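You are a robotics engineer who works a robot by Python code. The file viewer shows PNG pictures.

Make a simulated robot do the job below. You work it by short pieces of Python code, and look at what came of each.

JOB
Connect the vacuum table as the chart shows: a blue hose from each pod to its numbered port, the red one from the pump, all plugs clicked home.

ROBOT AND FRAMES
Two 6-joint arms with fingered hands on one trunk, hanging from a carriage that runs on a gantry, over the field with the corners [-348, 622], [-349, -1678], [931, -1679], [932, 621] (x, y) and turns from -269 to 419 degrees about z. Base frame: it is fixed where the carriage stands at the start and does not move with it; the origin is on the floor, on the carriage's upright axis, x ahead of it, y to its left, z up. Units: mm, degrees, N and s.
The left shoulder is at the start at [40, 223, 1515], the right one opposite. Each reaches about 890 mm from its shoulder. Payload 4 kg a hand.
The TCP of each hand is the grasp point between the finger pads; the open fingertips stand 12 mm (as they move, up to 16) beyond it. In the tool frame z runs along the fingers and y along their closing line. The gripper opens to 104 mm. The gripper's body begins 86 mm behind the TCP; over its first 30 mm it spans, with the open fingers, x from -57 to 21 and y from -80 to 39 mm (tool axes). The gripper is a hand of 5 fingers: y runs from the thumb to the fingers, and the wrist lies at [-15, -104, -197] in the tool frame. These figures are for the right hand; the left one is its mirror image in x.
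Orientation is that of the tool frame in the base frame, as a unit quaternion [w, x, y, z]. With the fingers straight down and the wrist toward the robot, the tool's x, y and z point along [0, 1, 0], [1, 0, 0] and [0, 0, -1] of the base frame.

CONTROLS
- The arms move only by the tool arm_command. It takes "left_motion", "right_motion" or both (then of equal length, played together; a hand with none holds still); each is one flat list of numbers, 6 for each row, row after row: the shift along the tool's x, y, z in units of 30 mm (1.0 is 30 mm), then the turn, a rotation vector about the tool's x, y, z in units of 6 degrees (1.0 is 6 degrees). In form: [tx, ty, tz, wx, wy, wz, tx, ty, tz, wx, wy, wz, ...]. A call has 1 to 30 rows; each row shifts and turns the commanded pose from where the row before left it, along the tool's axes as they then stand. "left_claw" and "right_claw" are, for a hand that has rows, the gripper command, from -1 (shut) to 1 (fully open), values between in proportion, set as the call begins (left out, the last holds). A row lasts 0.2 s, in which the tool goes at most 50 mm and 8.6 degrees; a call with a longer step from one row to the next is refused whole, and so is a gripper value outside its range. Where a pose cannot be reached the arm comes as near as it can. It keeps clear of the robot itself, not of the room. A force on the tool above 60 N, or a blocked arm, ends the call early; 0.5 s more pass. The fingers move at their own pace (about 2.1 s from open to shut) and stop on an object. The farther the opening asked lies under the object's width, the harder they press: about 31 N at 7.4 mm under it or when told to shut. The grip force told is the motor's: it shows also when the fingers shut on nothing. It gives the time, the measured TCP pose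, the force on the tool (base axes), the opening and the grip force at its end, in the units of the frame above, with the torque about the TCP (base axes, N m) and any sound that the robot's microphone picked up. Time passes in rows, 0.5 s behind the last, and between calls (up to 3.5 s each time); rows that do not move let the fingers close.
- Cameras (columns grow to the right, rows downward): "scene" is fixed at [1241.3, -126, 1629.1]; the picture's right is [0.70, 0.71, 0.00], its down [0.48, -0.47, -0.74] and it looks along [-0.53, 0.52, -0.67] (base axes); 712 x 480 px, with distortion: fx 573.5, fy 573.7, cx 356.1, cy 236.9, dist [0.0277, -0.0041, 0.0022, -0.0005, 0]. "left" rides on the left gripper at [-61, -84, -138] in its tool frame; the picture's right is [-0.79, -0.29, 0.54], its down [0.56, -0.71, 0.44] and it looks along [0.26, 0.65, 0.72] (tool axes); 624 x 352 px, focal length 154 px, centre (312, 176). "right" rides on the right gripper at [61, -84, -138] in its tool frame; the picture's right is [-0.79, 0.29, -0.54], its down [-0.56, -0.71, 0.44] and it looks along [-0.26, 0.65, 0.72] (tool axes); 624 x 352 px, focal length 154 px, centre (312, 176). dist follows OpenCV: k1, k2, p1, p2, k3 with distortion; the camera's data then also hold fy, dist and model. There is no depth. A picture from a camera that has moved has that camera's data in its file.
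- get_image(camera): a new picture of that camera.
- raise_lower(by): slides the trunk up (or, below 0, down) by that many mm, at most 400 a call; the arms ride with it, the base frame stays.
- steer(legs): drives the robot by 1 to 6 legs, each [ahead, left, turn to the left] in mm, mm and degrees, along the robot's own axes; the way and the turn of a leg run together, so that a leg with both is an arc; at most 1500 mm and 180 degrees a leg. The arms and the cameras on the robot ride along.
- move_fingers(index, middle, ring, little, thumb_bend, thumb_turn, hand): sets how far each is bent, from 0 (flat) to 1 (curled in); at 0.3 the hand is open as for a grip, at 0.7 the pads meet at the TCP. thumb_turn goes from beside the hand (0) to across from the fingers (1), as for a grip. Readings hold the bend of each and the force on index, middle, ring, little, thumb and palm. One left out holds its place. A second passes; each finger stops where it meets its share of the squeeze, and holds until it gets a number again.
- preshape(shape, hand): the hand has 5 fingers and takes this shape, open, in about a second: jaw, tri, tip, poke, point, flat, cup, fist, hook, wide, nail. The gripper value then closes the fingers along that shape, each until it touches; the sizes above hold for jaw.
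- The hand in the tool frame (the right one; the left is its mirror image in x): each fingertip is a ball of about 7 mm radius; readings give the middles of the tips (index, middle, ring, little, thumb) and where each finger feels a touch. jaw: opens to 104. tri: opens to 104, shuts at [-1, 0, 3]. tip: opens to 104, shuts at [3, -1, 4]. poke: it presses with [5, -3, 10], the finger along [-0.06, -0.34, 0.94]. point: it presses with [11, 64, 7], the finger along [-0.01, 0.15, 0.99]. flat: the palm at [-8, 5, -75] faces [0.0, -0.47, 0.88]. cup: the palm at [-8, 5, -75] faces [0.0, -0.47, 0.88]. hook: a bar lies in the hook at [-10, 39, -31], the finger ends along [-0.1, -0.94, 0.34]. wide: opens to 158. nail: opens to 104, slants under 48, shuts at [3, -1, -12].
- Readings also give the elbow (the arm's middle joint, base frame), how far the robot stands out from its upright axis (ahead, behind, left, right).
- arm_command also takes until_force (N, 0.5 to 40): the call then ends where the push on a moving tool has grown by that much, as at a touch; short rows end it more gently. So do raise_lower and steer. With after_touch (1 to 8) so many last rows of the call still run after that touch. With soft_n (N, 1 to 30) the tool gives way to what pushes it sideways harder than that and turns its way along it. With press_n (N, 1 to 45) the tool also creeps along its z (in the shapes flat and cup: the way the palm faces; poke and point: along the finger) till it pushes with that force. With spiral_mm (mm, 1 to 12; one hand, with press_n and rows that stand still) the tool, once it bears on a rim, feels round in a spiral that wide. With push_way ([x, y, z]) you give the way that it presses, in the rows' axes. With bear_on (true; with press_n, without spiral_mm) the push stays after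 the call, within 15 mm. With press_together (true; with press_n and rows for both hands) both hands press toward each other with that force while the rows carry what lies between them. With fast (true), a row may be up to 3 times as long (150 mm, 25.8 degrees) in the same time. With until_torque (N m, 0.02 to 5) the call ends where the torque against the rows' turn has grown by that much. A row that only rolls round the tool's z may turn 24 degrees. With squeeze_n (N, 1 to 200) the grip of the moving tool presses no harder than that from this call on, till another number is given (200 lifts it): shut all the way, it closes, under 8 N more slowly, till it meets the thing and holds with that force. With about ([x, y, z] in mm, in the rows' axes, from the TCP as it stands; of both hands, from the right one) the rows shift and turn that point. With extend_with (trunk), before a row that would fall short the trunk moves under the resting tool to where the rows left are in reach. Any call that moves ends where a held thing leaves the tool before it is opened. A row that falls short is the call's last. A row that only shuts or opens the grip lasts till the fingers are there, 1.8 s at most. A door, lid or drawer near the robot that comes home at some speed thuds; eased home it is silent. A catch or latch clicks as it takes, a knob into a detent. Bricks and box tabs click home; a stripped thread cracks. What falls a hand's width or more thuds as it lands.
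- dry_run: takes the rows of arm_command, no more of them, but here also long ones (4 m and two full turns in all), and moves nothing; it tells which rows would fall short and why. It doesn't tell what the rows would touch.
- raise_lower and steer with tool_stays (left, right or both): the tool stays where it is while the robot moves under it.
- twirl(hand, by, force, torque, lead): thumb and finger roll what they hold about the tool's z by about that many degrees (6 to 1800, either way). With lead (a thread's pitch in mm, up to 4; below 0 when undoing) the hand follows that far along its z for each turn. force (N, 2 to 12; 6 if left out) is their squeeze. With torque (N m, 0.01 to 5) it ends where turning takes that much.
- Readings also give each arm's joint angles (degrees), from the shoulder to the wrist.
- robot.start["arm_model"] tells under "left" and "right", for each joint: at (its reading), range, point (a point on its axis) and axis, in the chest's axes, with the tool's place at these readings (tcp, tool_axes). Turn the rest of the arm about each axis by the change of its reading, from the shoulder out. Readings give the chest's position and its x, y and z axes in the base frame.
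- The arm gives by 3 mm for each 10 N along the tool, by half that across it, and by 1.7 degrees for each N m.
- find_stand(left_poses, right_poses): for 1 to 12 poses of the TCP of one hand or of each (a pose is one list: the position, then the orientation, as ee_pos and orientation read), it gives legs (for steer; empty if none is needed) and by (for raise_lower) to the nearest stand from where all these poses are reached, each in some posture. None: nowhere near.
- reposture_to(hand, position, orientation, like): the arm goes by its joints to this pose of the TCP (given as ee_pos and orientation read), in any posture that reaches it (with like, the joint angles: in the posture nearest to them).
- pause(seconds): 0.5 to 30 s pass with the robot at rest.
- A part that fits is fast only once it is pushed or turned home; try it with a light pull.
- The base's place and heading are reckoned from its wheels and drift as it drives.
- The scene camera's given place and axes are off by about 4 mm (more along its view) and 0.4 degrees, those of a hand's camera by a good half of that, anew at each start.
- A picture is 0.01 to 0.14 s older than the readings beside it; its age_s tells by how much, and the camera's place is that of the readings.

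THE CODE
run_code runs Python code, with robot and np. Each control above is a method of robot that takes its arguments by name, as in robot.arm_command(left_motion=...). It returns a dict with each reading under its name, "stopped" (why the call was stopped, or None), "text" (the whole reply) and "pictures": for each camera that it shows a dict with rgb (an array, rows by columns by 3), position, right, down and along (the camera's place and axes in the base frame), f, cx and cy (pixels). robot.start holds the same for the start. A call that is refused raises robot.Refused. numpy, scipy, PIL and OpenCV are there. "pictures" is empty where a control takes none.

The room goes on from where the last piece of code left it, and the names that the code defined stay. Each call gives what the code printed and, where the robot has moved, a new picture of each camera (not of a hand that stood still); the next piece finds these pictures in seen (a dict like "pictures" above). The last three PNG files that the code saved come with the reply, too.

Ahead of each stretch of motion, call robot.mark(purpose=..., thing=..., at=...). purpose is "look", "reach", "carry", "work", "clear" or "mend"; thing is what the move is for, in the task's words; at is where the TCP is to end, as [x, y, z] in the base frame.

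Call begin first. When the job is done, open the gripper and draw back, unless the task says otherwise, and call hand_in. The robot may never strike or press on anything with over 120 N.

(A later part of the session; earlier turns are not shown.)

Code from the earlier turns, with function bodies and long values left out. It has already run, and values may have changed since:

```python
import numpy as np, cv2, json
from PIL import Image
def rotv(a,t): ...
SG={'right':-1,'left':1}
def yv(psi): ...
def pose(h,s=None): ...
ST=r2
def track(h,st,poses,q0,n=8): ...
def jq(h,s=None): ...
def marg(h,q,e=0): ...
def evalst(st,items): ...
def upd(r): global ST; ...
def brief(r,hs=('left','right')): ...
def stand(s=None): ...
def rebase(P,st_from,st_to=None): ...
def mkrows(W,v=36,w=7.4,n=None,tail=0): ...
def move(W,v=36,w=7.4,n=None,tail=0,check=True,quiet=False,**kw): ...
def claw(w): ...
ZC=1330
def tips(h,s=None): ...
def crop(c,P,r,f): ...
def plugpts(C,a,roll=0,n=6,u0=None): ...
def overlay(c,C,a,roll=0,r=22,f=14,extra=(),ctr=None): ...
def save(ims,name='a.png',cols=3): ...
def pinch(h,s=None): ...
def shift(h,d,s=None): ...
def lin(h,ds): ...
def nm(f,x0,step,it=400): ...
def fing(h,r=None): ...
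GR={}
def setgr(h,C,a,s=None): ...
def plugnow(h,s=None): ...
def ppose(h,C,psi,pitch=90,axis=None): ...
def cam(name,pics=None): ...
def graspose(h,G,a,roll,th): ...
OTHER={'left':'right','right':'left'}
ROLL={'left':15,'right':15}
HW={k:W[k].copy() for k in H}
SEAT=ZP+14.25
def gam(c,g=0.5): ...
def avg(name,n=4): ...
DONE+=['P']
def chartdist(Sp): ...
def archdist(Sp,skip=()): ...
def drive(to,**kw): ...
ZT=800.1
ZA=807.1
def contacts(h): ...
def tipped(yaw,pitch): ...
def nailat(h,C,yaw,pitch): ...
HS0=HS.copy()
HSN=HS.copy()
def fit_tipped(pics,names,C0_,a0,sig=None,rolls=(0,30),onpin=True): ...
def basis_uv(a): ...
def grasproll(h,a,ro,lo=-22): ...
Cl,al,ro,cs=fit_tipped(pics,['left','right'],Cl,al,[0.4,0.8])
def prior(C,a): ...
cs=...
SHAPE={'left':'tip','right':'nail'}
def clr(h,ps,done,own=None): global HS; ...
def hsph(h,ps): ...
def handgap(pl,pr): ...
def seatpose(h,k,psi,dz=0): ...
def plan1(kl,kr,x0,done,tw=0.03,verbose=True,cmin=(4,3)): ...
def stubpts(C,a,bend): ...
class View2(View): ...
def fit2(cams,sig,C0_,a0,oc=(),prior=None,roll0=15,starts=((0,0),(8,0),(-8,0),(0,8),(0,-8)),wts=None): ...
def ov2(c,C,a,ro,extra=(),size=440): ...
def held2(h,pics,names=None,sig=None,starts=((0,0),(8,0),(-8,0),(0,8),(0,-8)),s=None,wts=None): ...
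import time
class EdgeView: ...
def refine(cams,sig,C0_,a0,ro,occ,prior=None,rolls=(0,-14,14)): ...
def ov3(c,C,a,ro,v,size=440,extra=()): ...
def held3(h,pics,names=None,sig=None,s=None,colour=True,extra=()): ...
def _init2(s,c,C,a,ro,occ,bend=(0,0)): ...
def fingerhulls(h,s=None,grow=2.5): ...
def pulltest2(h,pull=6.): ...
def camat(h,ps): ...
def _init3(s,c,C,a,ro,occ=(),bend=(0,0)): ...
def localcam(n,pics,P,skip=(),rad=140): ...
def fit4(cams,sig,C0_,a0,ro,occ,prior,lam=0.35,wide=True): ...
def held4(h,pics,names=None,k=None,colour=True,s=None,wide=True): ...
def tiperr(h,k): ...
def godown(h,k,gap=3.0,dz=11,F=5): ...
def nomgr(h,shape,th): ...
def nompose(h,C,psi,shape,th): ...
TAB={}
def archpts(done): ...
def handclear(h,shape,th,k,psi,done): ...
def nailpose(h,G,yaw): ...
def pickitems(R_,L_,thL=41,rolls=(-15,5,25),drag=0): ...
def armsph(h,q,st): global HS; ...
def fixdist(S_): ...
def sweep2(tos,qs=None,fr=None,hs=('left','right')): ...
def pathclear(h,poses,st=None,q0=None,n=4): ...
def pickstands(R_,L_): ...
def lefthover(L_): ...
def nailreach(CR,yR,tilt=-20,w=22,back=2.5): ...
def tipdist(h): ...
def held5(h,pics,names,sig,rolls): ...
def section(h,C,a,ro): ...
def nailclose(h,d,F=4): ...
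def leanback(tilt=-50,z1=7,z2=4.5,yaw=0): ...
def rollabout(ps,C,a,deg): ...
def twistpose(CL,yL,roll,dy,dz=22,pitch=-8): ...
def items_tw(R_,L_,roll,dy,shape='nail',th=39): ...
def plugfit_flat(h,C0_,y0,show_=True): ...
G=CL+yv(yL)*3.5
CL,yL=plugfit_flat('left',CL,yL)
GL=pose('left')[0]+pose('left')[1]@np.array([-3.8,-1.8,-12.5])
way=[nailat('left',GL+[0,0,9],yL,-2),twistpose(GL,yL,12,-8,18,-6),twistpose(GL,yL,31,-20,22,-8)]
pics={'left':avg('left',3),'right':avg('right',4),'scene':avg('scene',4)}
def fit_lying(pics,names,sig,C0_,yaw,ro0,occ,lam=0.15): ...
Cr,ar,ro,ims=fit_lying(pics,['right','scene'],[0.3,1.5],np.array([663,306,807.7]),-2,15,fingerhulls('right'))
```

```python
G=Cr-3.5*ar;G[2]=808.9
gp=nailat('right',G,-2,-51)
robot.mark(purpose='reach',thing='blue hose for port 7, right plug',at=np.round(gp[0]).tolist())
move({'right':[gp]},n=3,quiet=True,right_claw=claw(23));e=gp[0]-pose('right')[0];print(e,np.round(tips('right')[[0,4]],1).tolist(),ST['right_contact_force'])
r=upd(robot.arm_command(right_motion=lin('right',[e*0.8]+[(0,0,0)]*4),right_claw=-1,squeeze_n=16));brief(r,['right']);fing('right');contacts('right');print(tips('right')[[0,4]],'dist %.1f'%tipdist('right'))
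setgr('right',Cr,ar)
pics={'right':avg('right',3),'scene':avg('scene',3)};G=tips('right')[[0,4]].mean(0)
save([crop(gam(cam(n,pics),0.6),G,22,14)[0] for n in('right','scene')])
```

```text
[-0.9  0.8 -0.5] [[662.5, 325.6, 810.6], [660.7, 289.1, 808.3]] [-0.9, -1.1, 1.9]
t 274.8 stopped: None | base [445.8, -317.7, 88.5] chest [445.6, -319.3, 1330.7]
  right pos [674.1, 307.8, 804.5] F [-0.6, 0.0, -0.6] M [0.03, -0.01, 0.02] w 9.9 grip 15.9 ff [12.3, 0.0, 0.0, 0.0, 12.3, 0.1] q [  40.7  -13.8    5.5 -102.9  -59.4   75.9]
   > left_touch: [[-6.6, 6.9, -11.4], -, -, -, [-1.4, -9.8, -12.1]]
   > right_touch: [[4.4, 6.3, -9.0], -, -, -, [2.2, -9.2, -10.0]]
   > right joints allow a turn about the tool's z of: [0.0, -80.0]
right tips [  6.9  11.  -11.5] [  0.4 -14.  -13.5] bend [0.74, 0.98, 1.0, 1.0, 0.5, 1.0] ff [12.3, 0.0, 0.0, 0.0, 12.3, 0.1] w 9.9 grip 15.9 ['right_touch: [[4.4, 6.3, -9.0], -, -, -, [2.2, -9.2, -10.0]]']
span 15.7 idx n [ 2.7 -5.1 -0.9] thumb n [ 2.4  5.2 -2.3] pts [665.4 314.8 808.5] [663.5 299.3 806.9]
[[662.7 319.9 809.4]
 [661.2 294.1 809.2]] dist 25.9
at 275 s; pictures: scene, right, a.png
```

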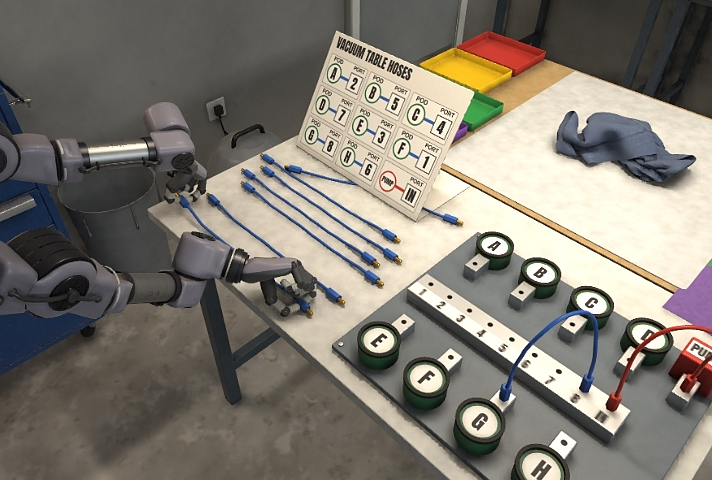

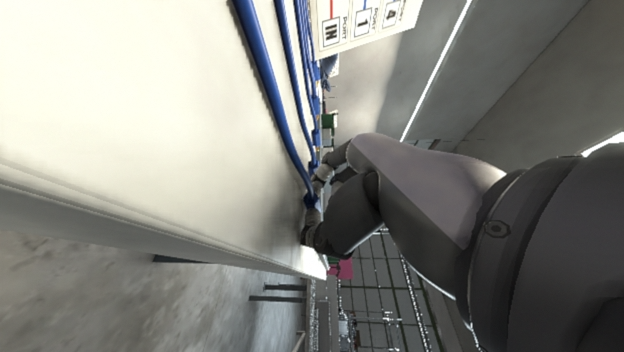

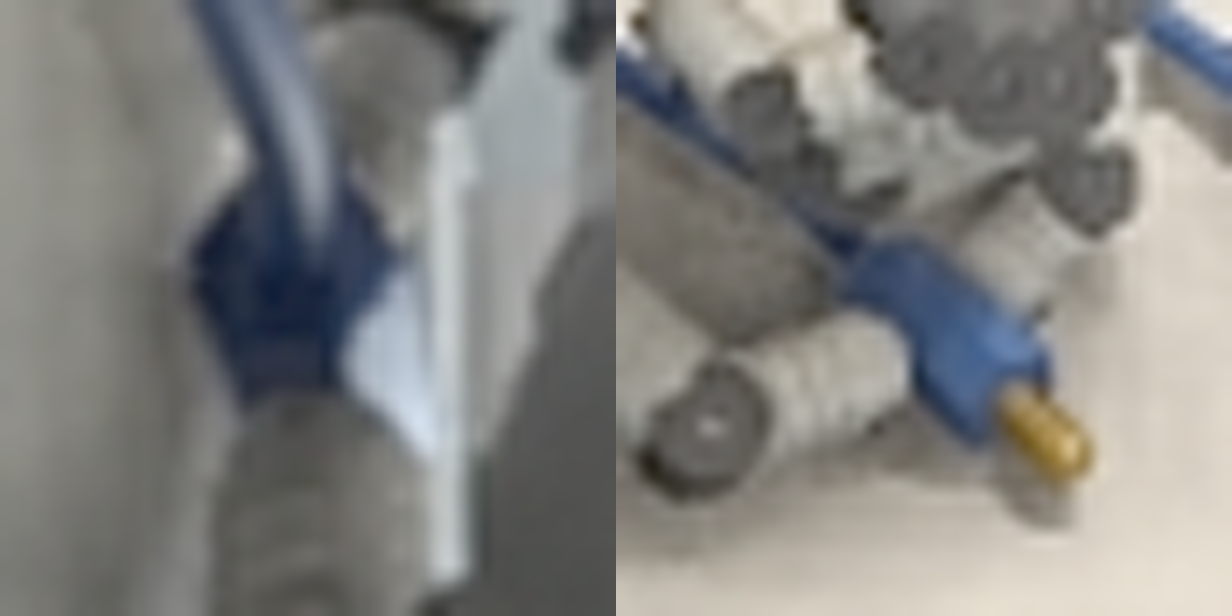

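```python
robot.mark(purpose='clear',thing='blue hose for pod D, left plug',at=[250,345,900])
move({'left':[twistpose(GL,yL,4,-12,3.5,-1)]},v=9,w=7.4,quiet=True,check=False)
r=upd(robot.arm_command(left_motion=[0.]*6,left_claw=claw(24)))
Lp=np.array([GL[0]+3.5,GL[1]-12,ZA])
S2=(Lp[0]+248,Lp[1]-640,89.5,ZC);hov=rebase(lefthover(Lp),S2)
def liftway(Cr,Lp):
    return [ppose('right',(Cr[0]-2,Cr[1],Cr[2]+14),90,1),ppose('right',(Lp[0]+397,Cr[1],852),90,15),ppose('right',(Lp[0]+377,Cr[1],888),91,40),ppose('right',(Lp[0]+346,Cr[1],922),92,68)]
wr=liftway(Cr,Lp);wl=[shift('left',(-1,0,28)),hov]
pathclear('right',[pose('right')]+wr,n=2);pathclear('left',[pose('left')]+wl,n=2)
robot.mark(purpose='carry',thing='blue hose for port 7, right plug',at=np.round(wr[-1][0]).tolist())
move({'right':wr,'left':wl},v=20,w=6.5,right_claw=-1,squeeze_n=18);fing('right');contacts('right');print('dist %.1f'%tipdist('right'))
pics={'left':avg('left',2),'right':avg('right',2)}
Cl,al,rol,cs=fit_tipped(pics,['left','right'],Lp+[3,0,6],tipped(180,22),[0.4,0.8]);print('pitch',np.degrees(np.arcsin(-al[2])),'roll',grasproll('left',al,rol))
save([overlay(c,Cl,al,rol,r=27,f=8) for c in cs],cols=2)
```

```text
path right margin -50.0 arches [375, 375, 373, 368, 364, 361, 360, 365, 366] fixed [-15, -7, -2, 12, 27, 46, 64, 82, 99] chart 285
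 path left margin 4.4 arches [702, 703, 704, 737, 774] fixed [-13, 0, 14, 53, 93] chart 280
t 279.7 stopped: None | base [445.8, -317.7, 88.5] chest [445.6, -319.3, 1330.7]
  right pos [658.2, 307.7, 856.7] F [0.3, 0.6, 0.3] M [0.02, -0.01, -0.04] w 8.6 grip 18.0 ff [15.6, 0.0, 0.0, 0.0, 15.5, 0.0] q [ 31.6 -17.4  49.9 -54.5 -59.7  19.9]
  left pos [241.8, 317.9, 856.1] F [-0.2, -0.7, 0.3] M [0.03, 0.0, 0.0] w 24.3 grip 0.0 ff [0.1, 0.0, 0.0, 0.1, 0.1, 0.0] q [ 26.1  -8.9  69.9 -19.6 -61.5  20.7]
   > right_touch: [[4.1, 6.3, -8.6], -, -, -, [2.3, -8.8, -9.1]]
   > right hand out of reach, approached as far as the arm can: row 7 (row 7: the arm would meet the robot's body; short by 9.0 mm and 5.0 degrees)
   > left joints allow a turn about the tool's z of: [90.0, -70.0]
   > right joints allow a turn about the tool's z of: [0.0, -80.0]
right tips [  7.   10.  -10.9] [  0.1 -14.1 -13.1] bend [0.74, 1.0, 1.0, 1.0, 0.5, 1.0] ff [15.6, 0.0, 0.0, 0.0, 15.5, 0.0] w 8.6 grip 18.0 ['right_touch: [[4.1, 6.3, -8.6], -, -, -, [2.3, -8.8, -9.1]]']
span 15.2 idx n [ 3.1 -4.2 -0.3] thumb n [ 0.8  5.  -4.8] pts [651.3 315.3 861.7] [650.6 300.2 863.9]
dist 25.2
Traceback (most recent call last):
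  File "code174", line 13, in <module>
    Cl,al,rol,cs=fit_tipped(pics,['left','right'],Lp+[3,0,6],tipped(180,22),[0.4,0.8]);print('pitch',np.degrees(np.arcsin(-al[2])),'roll',grasproll('left',al,rol))
                 ~~~~~~~~~~^^^^^^^^^^^^^^^^^^^^^^^^^^^^^^^^^^^^^^^^^^^^^^^^^^^^^^^^^^^
  File "code123", line 8, in fit_tipped
    return fit_multi([cam(n,pics) for n in names],sig or [0.5]*len(names),'blue',C0_,a0,prior=prior if onpin else None,starts=((0,0),(10,0),(-10,0),(0,10),(0,-10)),roll0=15)
  File "code43", line 9, in fit_multi
    vs.append(View(dict(c),C0_,col,occ=[o for o in oc if np.linalg.norm(o.mean(0)-c['position'])<dc+2 and ((o-c['position'])@camR(c)[:,2]).min()>5]))
              ~~~~^^^^^^^^^^^^^^^^^^^^^^^^^^^^^^^^^^^^^^^^^^^^^^^^^^^^^^^^^^^^^^^^^^^^^^^^^^^^^^^^^^^^^^^^^^^^^^^^^^^^^^^^^^^^^^^^^^^^^^^^^^^^^^^^^^
  File "code28", line 23, in __init__
    im=cv2.resize(im,None,fx=SS,fy=SS,interpolation=cv2.INTER_LINEAR);sc_=scores(im)
cv2.error: OpenCV(4.12.0) /io/opencv/modules/imgproc/src/resize.cpp:4208: error: (-215:Assertion failed) !ssize.empty() in function 'resize'
at 280 s; pictures: scene, right, left
```

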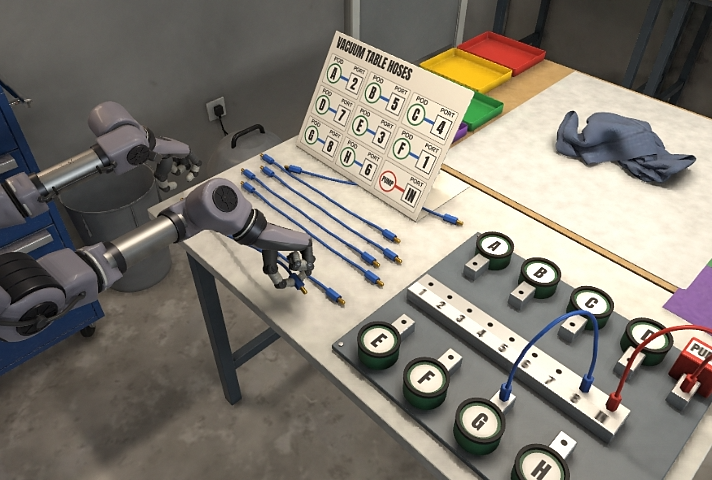

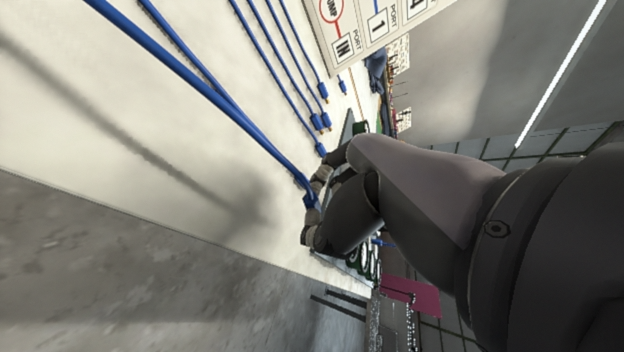

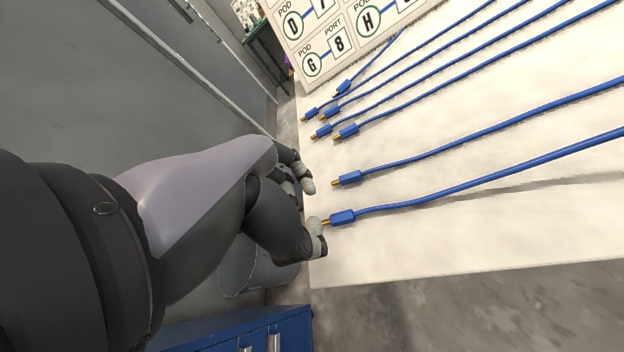

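```python
def dry(W,v=36,w=7.4,n=None):
    t=robot.dry_run(**mkrows(W,v,w,n,0))['text'];return t
print(dry({'right':[wr[2],wr[3]]},20,6.5)[:600])
C,a=plugnow('right');print(C,a,GR['right'],stand())
for psis,xs in(((96,98),(645,612)),((100,102),(645,612)),((104,104),(640,608))):
    w_=[ppose('right',(xs[0],307,890),psis[0],48),ppose('right',(xs[1],307,922),psis[1],70)]
    t=track('right',stand(),[pose('right')]+w_,jq('right'),3);print(psis,[round(float(marg('right',q[:6],q[6])),1) for q in t],round(evalst(S2,[('right',[w_[-1]],t[-1][:6])])[0],1),dry({'right':w_},20,6.5)[:200])
```

```text
right hand would fall short: row 1, 2, 3, 4, 5, 6, 7, 8, 9 (row 1: the arm would meet the robot's body; short by 4.0 mm and 3.0 degrees; another posture of the arm reaches the last pose; with extend_with the robot looks for a place from which the rows are in reach)
right fingertips at the last pose, as now bent (base frame): [[603.0, 319.0, 922.0], [632.0, 311.0, 965.0], [650.0, 310.0, 966.0], [667.0, 307.0, 967.0], [609.0, 295.0, 925.0]]
[650.8 308.1 863.5] [ 0.9 -0.  -0.4] (array([ 3.1, -0.9, -9.5]), array([-0.6,  0.1,  0.8])) (445.6, -319.3, 88.49874374749872, 1330.7)
(96, 98) [-1.0, -0.2, 1.8, 4.8, 6.6, 8.6, 10.8] 4.8 every row is in reach
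right fingertips at the last pose, as now bent (base frame): [[608.0, 318.0, 922.0], [640.0, 314.0, 964.0], [658.0, 314.0, 964.0], [675.0, 313.0, 965.0], [617.0, 295.0, 925.0]]
(100, 102) [-1.0, -0.1, 2.1, 5.5, 7.4, 9.7, 11.7] 6.2 every row is in reach
right fingertips at the last pose, as now bent (base frame): [[607.0, 318.0, 922.0], [639.0, 316.0, 964.0], [657.0, 318.0, 964.0], [674.0, 318.0, 965.0], [618.0, 296.0, 925.0]]
(104, 104) [-1.0, -0.3, 2.0, 5.6, 7.6, 9.9, 11.6] 6.4 every row is in reach
right fingertips at the last pose, as now bent (base frame): [[603.0, 318.0, 922.0], [635.0, 317.0, 964.0], [653.0, 319.0, 964.0], [670.0, 320.0, 965.0], [614.0, 296.0, 925.0]]
at 280 s; pictures: scene
```

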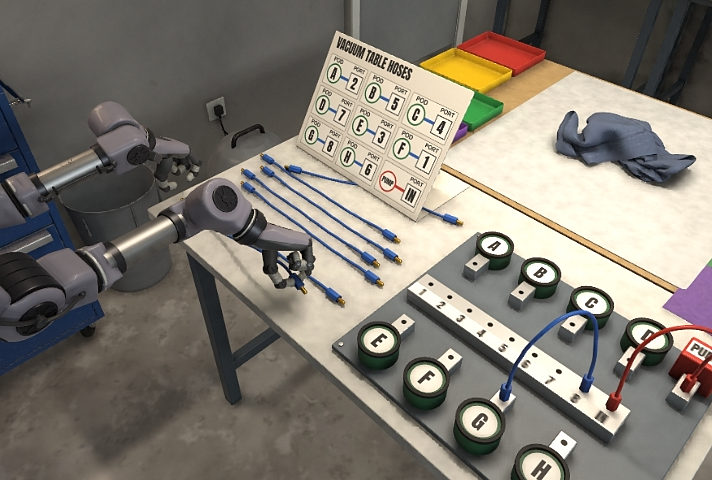

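```python
def move(W,v=36,w=7.4,n=None,tail=0,check=True,quiet=False,**kw):
    rows=mkrows(W,v,w,n,tail)
    if check:
        t=robot.dry_run(**rows)['text']
        if 'fall short' in t: raise RuntimeError(t[:500])
        for h in W:
            if W[h]:
                m=[marg(h,q[:6],q[6]) for q in track(h,stand(),[pose(h)]+list(W[h]),jq(h),4)]
                if min(m[1:])<-0.8: raise RuntimeError('margin %s %s'%(h,np.round(m,1)))
    r=upd(robot.arm_command(**rows,**kw))
    if 'out of reach' in r['text'] or r['stopped']: quiet=False
    if not quiet: brief(r,list(W))
    return r
wr=[ppose('right',(645,307,890),96,48),ppose('right',(610,307,922),98,70)]
move({'right':wr,'left':[hov]},v=20,w=6.5);fing('right');contacts('right');print('dist %.1f'%tipdist('right'))
pics={'left':avg('left',2),'right':avg('right',2)}
Cl,al,rol,cs=fit_tipped(pics,['left','right'],Lp+[3,0,6],tipped(180,22),[0.4,0.8]);print('pitch',np.degrees(np.arcsin(-al[2])),'roll',grasproll('left',al,rol))
save([overlay(c,Cl,al,rol,r=27,f=8) for c in cs],cols=2)
```

```text
t 282.0 stopped: None | base [445.8, -317.7, 88.5] chest [445.7, -319.4, 1330.7]
  right pos [611.4, 305.5, 911.6] F [0.9, -0.8, -0.4] M [0.02, 0.02, -0.01] w 8.6 grip 17.5 ff [15.5, 0.0, 0.1, 0.0, 15.5, 0.0] q [ 32.5  -6.3  75.4  12.  -79.1   3. ]
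  left pos [201.8, 348.8, 905.2] F [0.2, -0.8, 0.8] M [0.01, -0.01, -0.04] w 24.3 grip 0.0 ff [0.1, 0.0, 0.0, 0.1, 0.0, 0.0] q [ 32.3  -2.3  70.7  -7.3 -67.3  15.2]
   > right_touch: [[4.6, 5.6, -8.6], -, -, -, [2.6, -9.5, -9.2]]
   > left joints allow a turn about the tool's z of: [80.0, -80.0]
   > right joints allow a turn about the tool's z of: [90.0, -60.0]
right tips [  7.   10.  -10.9] [  0.1 -14.1 -13.1] bend [0.74, 1.0, 1.0, 1.0, 0.5, 1.0] ff [15.5, 0.0, 0.1, 0.0, 15.5, 0.0] w 8.6 grip 17.5 ['right_touch: [[4.6, 5.6, -8.6], -, -, -, [2.6, -9.5, -9.2]]']
span 15.2 idx n [ 2.  -4.6 -2.3] thumb n [-4.   3.8 -3.5] pts [609.1 312.2 920.4] [612.6 297.4 922.3]
dist 25.2
C [275.3 317.2 814.9] axis [-90.   5. -43.] roll 19 offs [ 0.  -0.4 -1.4  1.1] score 514
pitch 25.35895725699087 roll 11.035542344197374
at 283 s; pictures: scene, right, left, a.png
```

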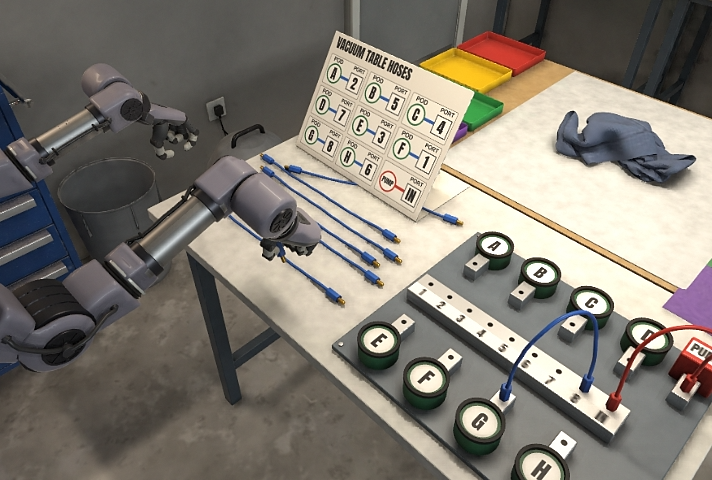

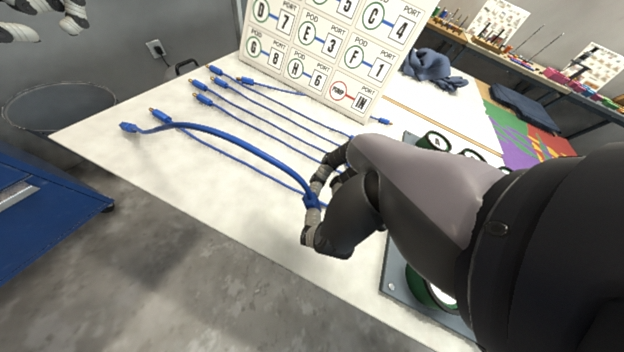

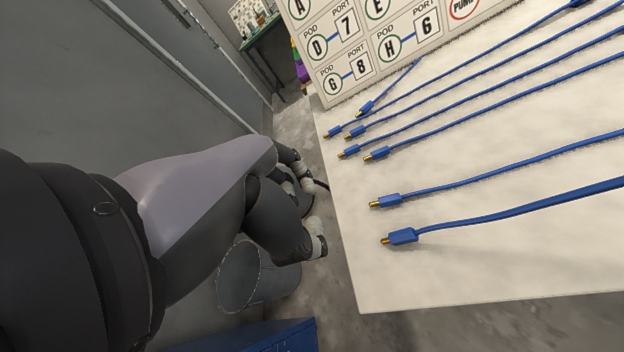

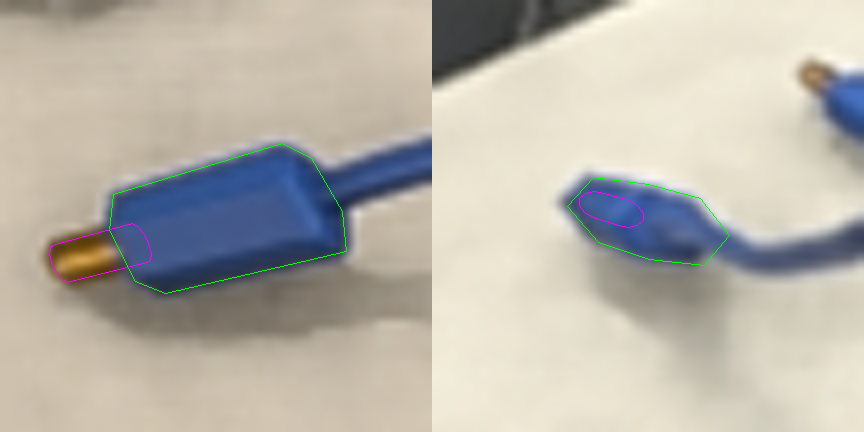

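```python
def pinprior(C,a):
    u=np.sqrt(1-a[2]**2);low=min(C[2]+25.75*a[2]-3,C[2]+14.25*a[2]-7.4*u);return 1.5*(low-ZT)**2
def fit_tipped2(pics,names,C0_,a0,ro0,sig,occ=()):
    cams=[cam(n,pics) for n in names]
    C,a,ro,_=fit2(cams,sig,C0_,a0,occ,pinprior,ro0,((0,0),(8,0),(-8,0)))
    C,a,ro,cs,vs=fit4(cams,sig,C+[0,0,1],a,ro,occ,pinprior,lam=0.25)
    for v,c in zip(vs,cs): v.c=c
    print('pitch %.0f yaw %.0f grasp roll %.0f'%(np.degrees(np.arcsin(-a[2])),np.degrees(np.arctan2(a[1],a[0])),grasproll('left',a,ro)))
    return C,a,ro,[ov3(c,C,a,ro,v,size=400,extra=tips('left')[[0,4]]) for c,v in zip(cs,vs)]
Cl,al,rol,ims=fit_tipped2(pics,['left','right'],Cl,al,rol,[0.3,1.0]);gr=grasproll('left',al,rol)
gp=graspose('left',Cl-4.5*al,al,gr,38)
it=[('left',[gp],[35,-8,50,-10,-55,10]),('right',[pose('right')],jq('right'))]
for S2 in((505,-325,89.5,ZC),(520,-325,89.5,ZC),(510,-335,88,ZC)): print(S2,[round(evalst(S2,[i])[0],1) for i in it])
save(ims)
```

```text
C [274.9 317.6 815.3] axis [-90.   4. -44.] roll 19 bend [ 1.8 -3.2] offs [ 0.2 -0.1 -1.4  1.5] score 611
fit C [275.2 317.3 815.2] axis [-90.   7. -43.] roll 19 offs [-0.  -0.3 -1.8  1.3] score 484 | alts [(442, [-0.5, 0.1, 0.3]), (433, [-0.7, -1.2, 0.7]), (411, [-0.5, 0.8, -0.4]), (462, [-0.0, -0.0, 0.0])]
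pitch 25 yaw 175 grasp roll 11
(505, -325, 89.5, 1330) [np.float64(4.6), np.float64(4.8)]
(520, -325, 89.5, 1330) [np.float64(5.8), np.float64(3.1)]
(510, -335, 88, 1330) [np.float64(7.1), np.float64(4.6)]
at 283 s; pictures: a.png
```

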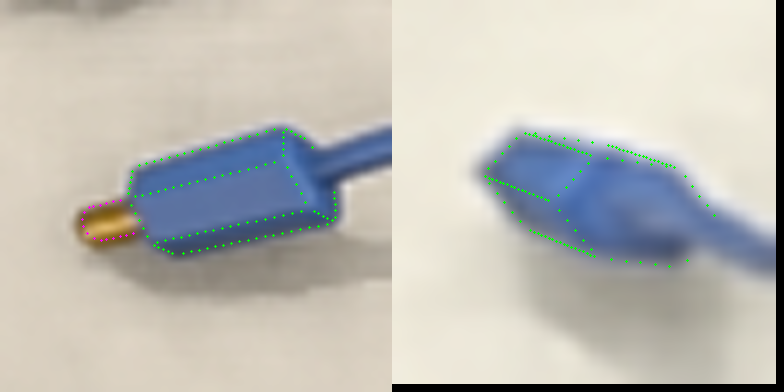

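```python
robot.mark(purpose='reach',thing='blue hose for pod D, left plug',at=np.round(gp[0]).tolist())
r=upd(robot.preshape(shape='tip',hand='left'));SHAPE['left']='tip'
drive((503,-335,88),tool_stays='right')
pics={'left':avg('left',2),'right':avg('right',2)}
Image.fromarray(pics['left']['rgb']).resize((1248,704)).save('c.png')
Cl,al,rol,ims=fit_tipped2(pics,['left','right'],Cl,al,rol,[0.3,1.2],fingerhulls('left'));gr=grasproll('left',al,rol)
save(ims)
```

```text
t 286.4 stopped: None | base [500.9, -335.4, 88.1] chest [503.3, -334.3, 1330.6]
   > right_touch: [[4.1, 5.8, -9.3], -, -, -, [1.5, -9.0, -9.7]]
[ 503.3 -334.3   88.  1330.6]
C [273.9 315.8 814.2] axis [-90.   5. -43.] roll 24 bend [ 2.7 -3. ] offs [0.2 0.2 0.6 0.7] score 416
fit C [273.8 315.4 814.2] axis [-90.   5. -42.] roll 18 offs [-0.   0.1  0.4  0.5] score 393 | alts [(392, [-0.1, -0.0, -0.0]), (362, [-0.1, -0.1, -0.4]), (358, [-0.2, 0.1, 0.1]), (388, [-0.8, 0.1, -0.4])]
pitch 25 yaw 177 grasp roll 12
at 288 s; pictures: scene, left, c.png, a.png
```

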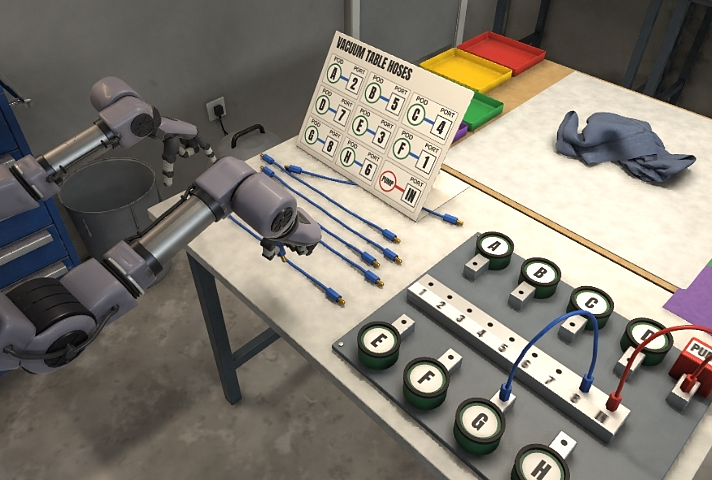

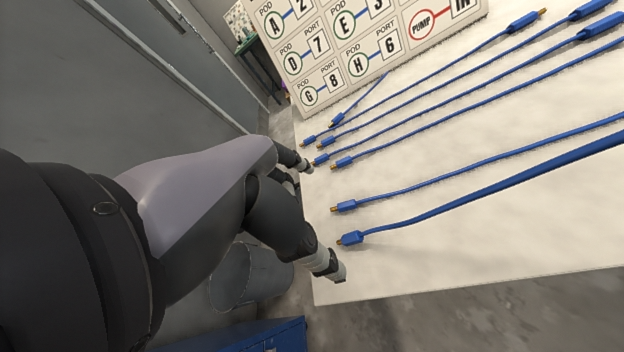

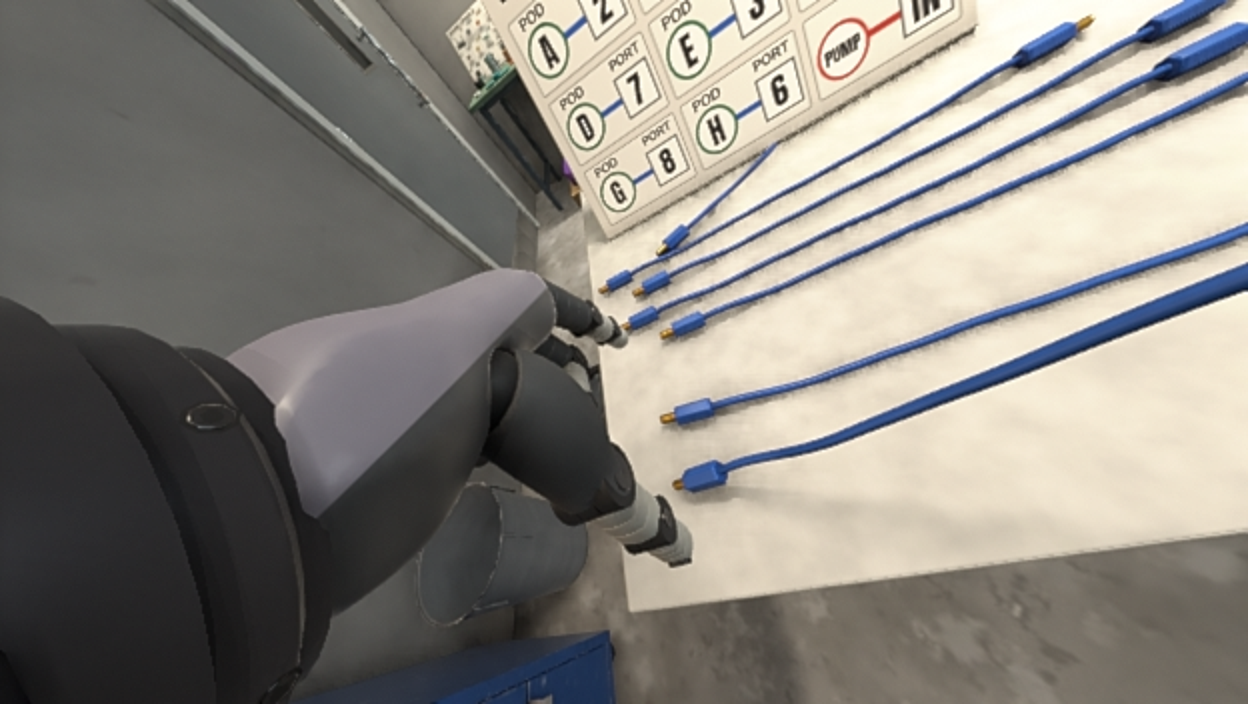

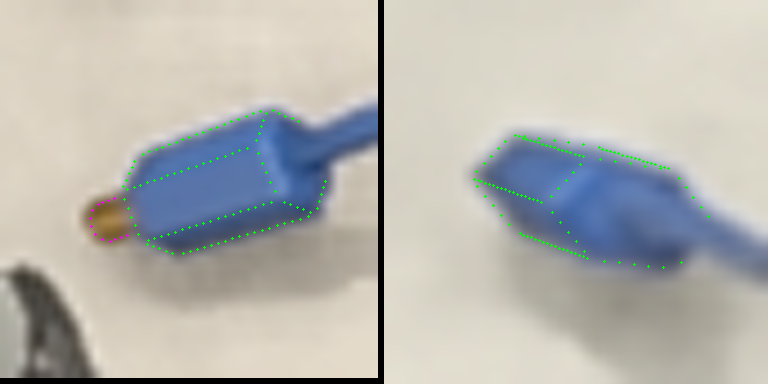

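```python
def tippedpick(Cl,al,gr,th=38,n=10):
    G=Cl-4.5*al;G[2]=max(G[2],809.6+19*np.sin(np.radians(abs(gr))) if abs(gr)<20 else G[2]);gp=graspose('left',G,al,gr,th)
    way=[graspose('left',G+[3,1,34],al,gr,th+6),(gp[0]+[0,0,2.5],gp[1])]
    move({'left':way},n=n,left_claw=claw(25),quiet=True);e=G-pinch('left');print('err',e,np.round(tips('left')[[0,4]],1).tolist(),ST['left_gripper_width'],ST['left_contact_force'])
    r=upd(robot.arm_command(left_motion=lin('left',[e*0.9]+[(0,0,0)]*4),left_claw=-1,squeeze_n=14));brief(r,['left']);fing('left');contacts('left');print(pinch('left')-G,'dist %.1f'%tipdist('left'))
    setgr('left',pinch('left')+4.5*al,al)
    pics={'left':avg('left',2),'right':avg('right',2)};C,a=plugnow('left')
    save([ov2(gam(cam(n,pics),0.75),C,a,rol,tips('left')[[0,4]]) for n in('left','right')])
tippedpick(Cl,al,gr)
```

```text
err [ 1.7  0.2 -1.6] [[278.3, 333.7, 814.3], [273.8, 295.1, 821.8]] 26.3 [-0.5, 0.2, -1.3]
t 294.5 stopped: None | base [501.0, -335.4, 88.1] chest [503.3, -334.3, 1330.6]
  left pos [276.5, 315.3, 822.4] F [0.4, -0.1, 0.4] M [0.01, -0.01, 0.0] w 10.7 grip 14.2 ff [12.4, 0.1, 0.0, 0.0, 12.4, 0.0] q [ 34.1 -10.7  43.6 -45.7 -54.4  17.6]
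   > left_touch: [[-5.8, 6.3, 3.6], -, -, -, [0.3, -8.2, 2.0]]
   > right_touch: [[4.5, 7.0, -8.9], -, -, -, [0.7, -8.9, -11.1]]
   > left joints allow a turn about the tool's z of: [60.0, -40.0]
left tips [-5.7 10.1  3.9] [  1.7 -12.    2.1] bend [0.68, 0.96, 0.98, 0.98, 0.66, 1.0] ff [12.4, 0.1, 0.0, 0.0, 12.4, 0.0] w 10.7 grip 14.2 ['left_touch: [[-5.8, 6.3, 3.6], -, -, -, [0.3, -8.2, 2.0]]']
span 15.8 idx n [ 0.4 -3.7  0.6] thumb n [ 1.1  3.8 -0.9] pts [279.6 321.2 816. ] [275.7 306.9 821.5]
[-0.1 -0.9  1.6] dist 23.4
at 295 s; pictures: scene, left, a.png
```

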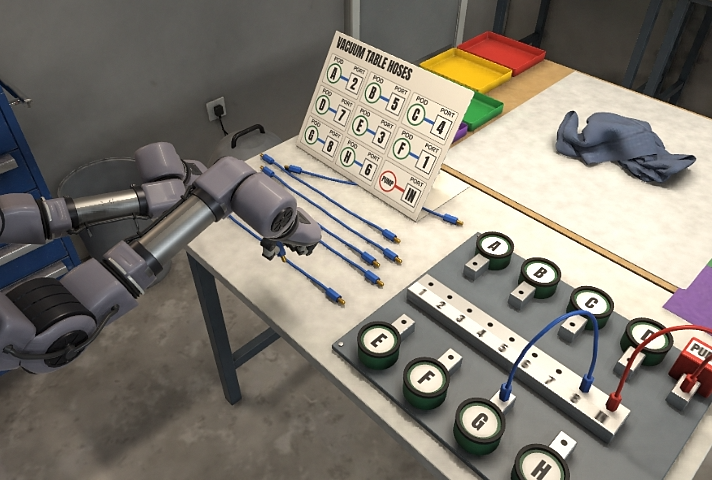

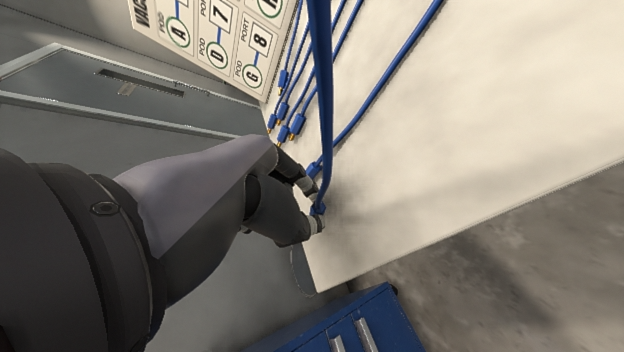

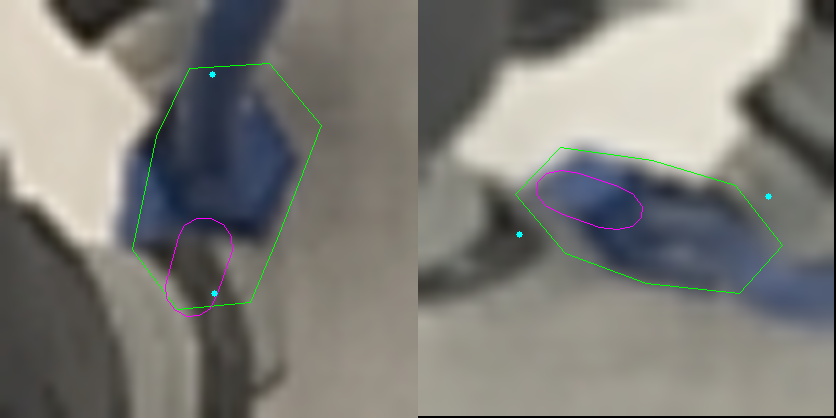

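```python
setgr('left',pinch('left')+3.5*al+[0,0,0.8],al);ROLL['left']=0
CAMT={h:pose(h)[1].T@(cam(h,pics)['position']-pose(h)[0]) for h in('right',)};CAMT={'right':np.array([61,-84,-138.]),'left':np.array([-61,-84,-138.])}
SCN=np.array([1241.3,-126,1629.1])
def dense(h,ps):
    S_=HSN if SHAPE[h]=='nail' else HS0;S_=S_.copy()
    i0,t0=([7,9.5,-11.5,7],[0,-14,-13.5,7]) if SHAPE[h]=='nail' else ([6,10,3.8,7],[0,-11.5,3,7])
    chains=[[i0,S_[1]-[0,9,0,1],S_[2]-[0,7,0,0],S_[3],S_[4],S_[5]],[t0,S_[7]+[0,6,0,0],S_[8],[3,-48,-88,19],S_[21],S_[22]],[S_[11],S_[10],S_[9],[-10,30,-50,9],[-10,25,-75,11]],[S_[13],S_[12],S_[18]],[S_[15],S_[14],S_[16],S_[17],S_[19],S_[20]],[S_[5],[0,-20,-105,25],S_[21]]]
    out=[]
    for ch in chains:
        ch=np.array([np.array(c,float) for c in ch])
        for a,b in zip(ch[:-1],ch[1:]): out+=[a+(b-a)*t for t in(0,.33,.66)]
        out.append(ch[-1])
    out=np.array(out);return np.c_[ps[0]+(out[:,:3]*[-SG[h],1,1])@ps[1].T,out[:,3]]
def los(P,Q,S_):
    d=Q-P;L=np.linalg.norm(d);d/=L;t=np.clip((S_[:,:3]-P)@d,0,L);return (np.linalg.norm(S_[:,:3]-P-np.outer(t,d),axis=1)-S_[:,3]).min()
def qseed(h,st,ps):
    d=rotv([0,0,1],-st[2])@(ps[0]-[st[0],st[1],0]);y=ps[1][:,1];dp=(np.degrees(np.arctan2(y[1],y[0]))-st[2]+180)%360-180
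    la,dp=(-d[1],dp) if h=='right' else (d[1],-dp)
    ks=[k for k in TAB if TAB[k][0]>-15];k=min(ks,key=lambda k:abs(k[0]-d[0])+abs(k[1]-la)+5*abs(k[2]-dp));return TAB[k][1]
def evalA(h,k,x,zw=50,verbose=False):
    o=OTHER[h];st=(x[0],x[1],x[2],ZC);p0=seatpose(h,k,x[3]);p1=seatpose(h,k,x[3],75);pw=ppose(o,(x[4],x[5],SEAT+zw),x[6])
    m,q=evalst(st,[(h,[p0,p1],QS[h])]);mw,qw=evalst(st,[(o,[pw],QS[o])])
    A0,A1,Aw=armsph(h,q[0],st),armsph(h,q[1],st),armsph(o,qw[0],st)
    ar=min(archdist(A0),archdist(A1));aw=archdist(Aw);ch=min(chartdist(A0),chartdist(Aw));cl=clr(h,p0,DONE,k);fw=fixdist(Aw)
    gap=(np.linalg.norm(A1[:,None,:3]-Aw[None,:,:3],axis=2)-A1[:,3:]-Aw[None,:,3]).min()
    ph=seatpose(h,k,x[3],21);T=HW[k]+[0,0,9];D=dense(h,ph);cp=pw[0]+pw[1]@CAMT[o]
    v1=los(T,cp,np.vstack([D,dense(o,pw)[:-8]]));v2=los(T,SCN,np.vstack([D,A0[:9],Aw]));span=np.hypot(x[4]-HW[k][0],x[5]-HW[k][1])
    d=np.array([x[4],x[5]])-HW[k][:2];d=d if h=='left' else -d;tw=x[3]+x[6]-2*(np.degrees(np.arctan2(d[1],d[0]))+90)
    if verbose: print(np.round(x),'marg %.1f %.1f clear %.0f arches %.0f %.0f chart %.0f fixedw %.0f gap %.0f view cam %.0f scene %.0f span %.0f twist %.0f camdist %.0f'%(m,mw,cl,ar,aw,ch,fw,gap,v1,v2,span,tw,np.linalg.norm(cp-T)),q[0],qw[0])
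    pen=max(0,x[0]-925)+max(0,x[1]-100)
    return -min(m,mw,6)+0.7*max(0,6-cl)+0.3*max(0,15-ar)+0.2*max(0,30-aw)+0.2*max(0,50-ch)+0.3*max(0,20-fw)+0.2*max(0,45-gap)+0.2*pen+0.25*max(0,6-v1)+0.05*max(0,6-v2)+0.05*max(0,span-240)+0.05*max(0,140-span)+0.01*abs(tw)
def planA(h,k,x0,zw=50,it=330):
    global QS
    st=(x0[0],x0[1],x0[2],ZC);o=OTHER[h];QS={h:qseed(h,st,seatpose(h,k,x0[3])),o:qseed(o,st,ppose(o,(x0[4],x0[5],SEAT+zw),x0[6]))}
    r=nm(lambda x:evalA(h,k,x,zw),x0,[30,30,6,10,30,30,10],it);print('cost %.1f'%r.fun,end=' ');evalA(h,k,r.x,zw,True);return r.x
t0=time.time()
for x0 in ((515,80,56,-35,940,630,25),(560,30,68,-35,880,600,35)): xa=planA('right','7',x0)
print(time.time()-t0)
```

```text
cost -3.3 [508.  84.  60. -36. 888. 629.  38.] marg 6.0 6.0 clear 6 arches 15 257 chart 85 fixedw 52 gap 125 view cam 2 scene -3 span 240 twist -109 camdist 370 [ 24.8  -7.1  57.3 -48.8 -60.3 130.1] [ 59.7 -15.5  20.   33.  -56.4  -8.1]
cost -3.3 [521. -16.  64. -36. 860. 576.  54.] marg 7.5 6.1 clear 6 arches 15 256 chart 138 fixedw 60 gap 89 view cam 3 scene -3 span 240 twist -122 camdist 369 [ 43.1  -7.2  24.6 -55.6 -55.6 148. ] [ 50.5 -16.4  36.4  23.  -56.    7.3]
11.161401510238647
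at 295 s; pictures: none, as the robot has not moved
```

```python
xa=np.array([512,45,61.5,-36,874,604,44]);evalA('right','7',xa,55,True)
SA=(*xa[:3],ZC);cr=seatpose('right','7',xa[3],70);cw=ppose('left',(xa[4],xa[5],SEAT+55),xa[6])
br,bl=rebase(cr,SA),rebase(cw,SA);print(br[0],bl[0])
mid_r=ppose('right',(650,300,926),88,90);mid_l=ppose('left',(470,318,912),80,90)
wl1=[shift('left',(3,0,14)),ppose('left',(320,317,868),86,52),mid_l];wr1=[shift('right',(0,0,0.5)),ppose('right',(620,304,923),95,76),mid_r]
ql=pathclear('left',[pose('left')]+wl1+[bl],n=3)
wr2=[ppose('right',(730,296,925),50,90),br]
qr=pathclear('right',[pose('right')]+wr1+wr2,n=3);print(qr)
sweep2(SA,{'left':ql,'right':qr})
```

```text
[512.  45.  62. -36. 874. 604.  44.] marg 7.1 6.4 clear 6 arches 15 259 chart 106 fixedw 64 gap 108 view cam 1 scene -3 span 239 twist -117 camdist 372 [ 31.   -7.5  46.8 -51.2 -59.2 135.8] [ 51.  -16.1  36.9  26.7 -61.3   0.5]
[816.9 327.3 915.3] [574.2 329.7 913.7]
 path left margin 5.9 arches [618, 616, 615, 614, 625, 643, 663, 654, 611, 561, 524, 487, 450] fixed [-9, -4, 0, 4, 17, 30, 44, 59, 74, 90, 90, 89, 88] chart 279
 path right margin 5.2 arches [358, 358, 358, 358, 352, 347, 341, 324, 308, 293, 288, 274, 260, 238, 211, 190] fixed [98, 98, 98, 99, 99, 100, 101, 102, 102, 97, 92, 82, 76, 71, 70, 69] chart 315
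[ 30.5  -8.9  61.2 -47.5 -68.9 124.7]
 sweep left chart 106 arches [450, 430, 410, 391, 373, 355, 339, 323, 309, 297] min 259 fixed 63
 sweep right chart 326 arches [190, 168, 147, 125, 104, 84, 64, 46, 32, 26] min 13 fixed 50
at 295 s; pictures: none, as the robot has not moved
```

```python
robot.mark(purpose='carry',thing='blue hose for pod D and port 7',at=np.round(cr[0]).tolist())
move({'left':wl1,'right':wr1},v=26,w=6.8,left_claw=-1,right_claw=-1,squeeze_n=20)
for h in('left','right'): fing(h);contacts(h)
pics={'right':avg('right',3),'left':avg('left',3),'scene':avg('scene',3)};PICM=pics;STM=ST
ROLL['right']=0;ROLL['left']=0
Cr,ar,ims=held4('right',pics,['right','left'])
Cl,al,ims2=held4('left',pics,['left','right'])
save(ims+ims2,cols=2)
```

```text
t 297.5 stopped: None | base [501.0, -335.4, 88.1] chest [503.4, -334.4, 1330.6]
  left pos [467.0, 317.6, 916.3] F [0.6, 0.6, -0.8] M [0.0, 0.04, 0.01] w 8.7 grip 20.0 ff [19.9, 0.0, 0.1, 0.0, 20.0, 0.0] q [ 36.9  -8.6  64.6  26.2 -71.5   8.8]
  right pos [646.1, 299.8, 918.9] F [0.0, -1.2, -0.1] M [-0.01, 0.0, 0.0] w 8.1 grip 19.5 ff [17.5, 0.1, 0.0, 0.0, 17.6, 0.0] q [ 30.6  -2.6  75.7  28.7 -73.   16.4]
   > left_touch: [[-5.2, 5.9, 3.7], -, -, -, [-1.9, -8.3, 3.9]]
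   > right_touch: [[4.4, 6.2, -7.8], -, -, -, [0.5, -9.3, -9.1]]
   > left joints allow a turn about the tool's z of: [40.0, -80.0]
   > right joints allow a turn about the tool's z of: [90.0, -60.0]
left tips [-5.7 10.1  3.9] [ -1.1 -13.1   3.1] bend [0.68, 1.0, 1.0, 1.0, 0.66, 1.0] ff [19.9, 0.0, 0.1, 0.0, 20.0, 0.0] w 8.7 grip 20.0 ['left_touch: [[-5.2, 5.9, 3.7], -, -, -, [-1.9, -8.3, 3.9]]']
span 14.6 idx n [-1.2 -4.   0.4] thumb n [ 1.9  4.5 -0.8] pts [474.3 322.3 915.7] [469.3 308.6 915.5]
right tips [  7.   10.  -10.9] [  0.1 -14.1 -13.1] bend [0.74, 1.0, 1.0, 1.0, 0.5, 1.0] ff [17.5, 0.1, 0.0, 0.0, 17.6, 0.0] w 8.1 grip 19.5 ['right_touch: [[4.4, 6.2, -7.8], -, -, -, [0.5, -9.3, -9.1]]']
span 16.0 idx n [-0.  -4.3 -3.5] thumb n [-2.7  4.4 -3.5] pts [647.8 307.1 926.8] [651.1 291.5 927.6]
C [650.2 298.8 928.4] axis [  -0.   -7. -100.] roll 22 bend [-2.1 -1.6] offs [0.1 0.  0.6 0.6] score 560
fit C [650.3 297.2 927.9] axis [   0.   -5. -100.] roll 8 offs [0.1 0.1 0.1 0.1] score 488 | alts [(476, [0.6, 0.5, 0.1]), (491, [0.5, -0.1, -0.3]), (420, [0.8, -0.0, -0.7]), (458, [0.3, 0.2, -0.4])]
  tool C [ 2.  -3.7 -9.3] axis [-63.   9.  78.] back 2.9 off [ 0.5  1.9 -0.1] tilt 3.1 
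C [472.1 315.9 910.8] axis [   6.   -1. -100.] roll -19 bend [-0.8  1.7] offs [-0.1 -0.1  0.   0.8] score 349
fit C [471.8 315.  909.6] axis [   4.   -2. -100.] roll -22 offs [-0.1 -0.2  0.   0.3] score 362 | alts [(365, [1.0, 0.1, 0.4]), (395, [-0.0, 0.0, -0.1]), (392, [3.3, 0.0, 1.7]), (363, [0.7, -0.1, -0.1])]
  tool C [-0.  -0.8  8.6] axis [56. 13. 82.] back 6.2 off [-0.1  0.1 -0. ] tilt 2.6
at 297 s; pictures: scene, right, left, a.png
```

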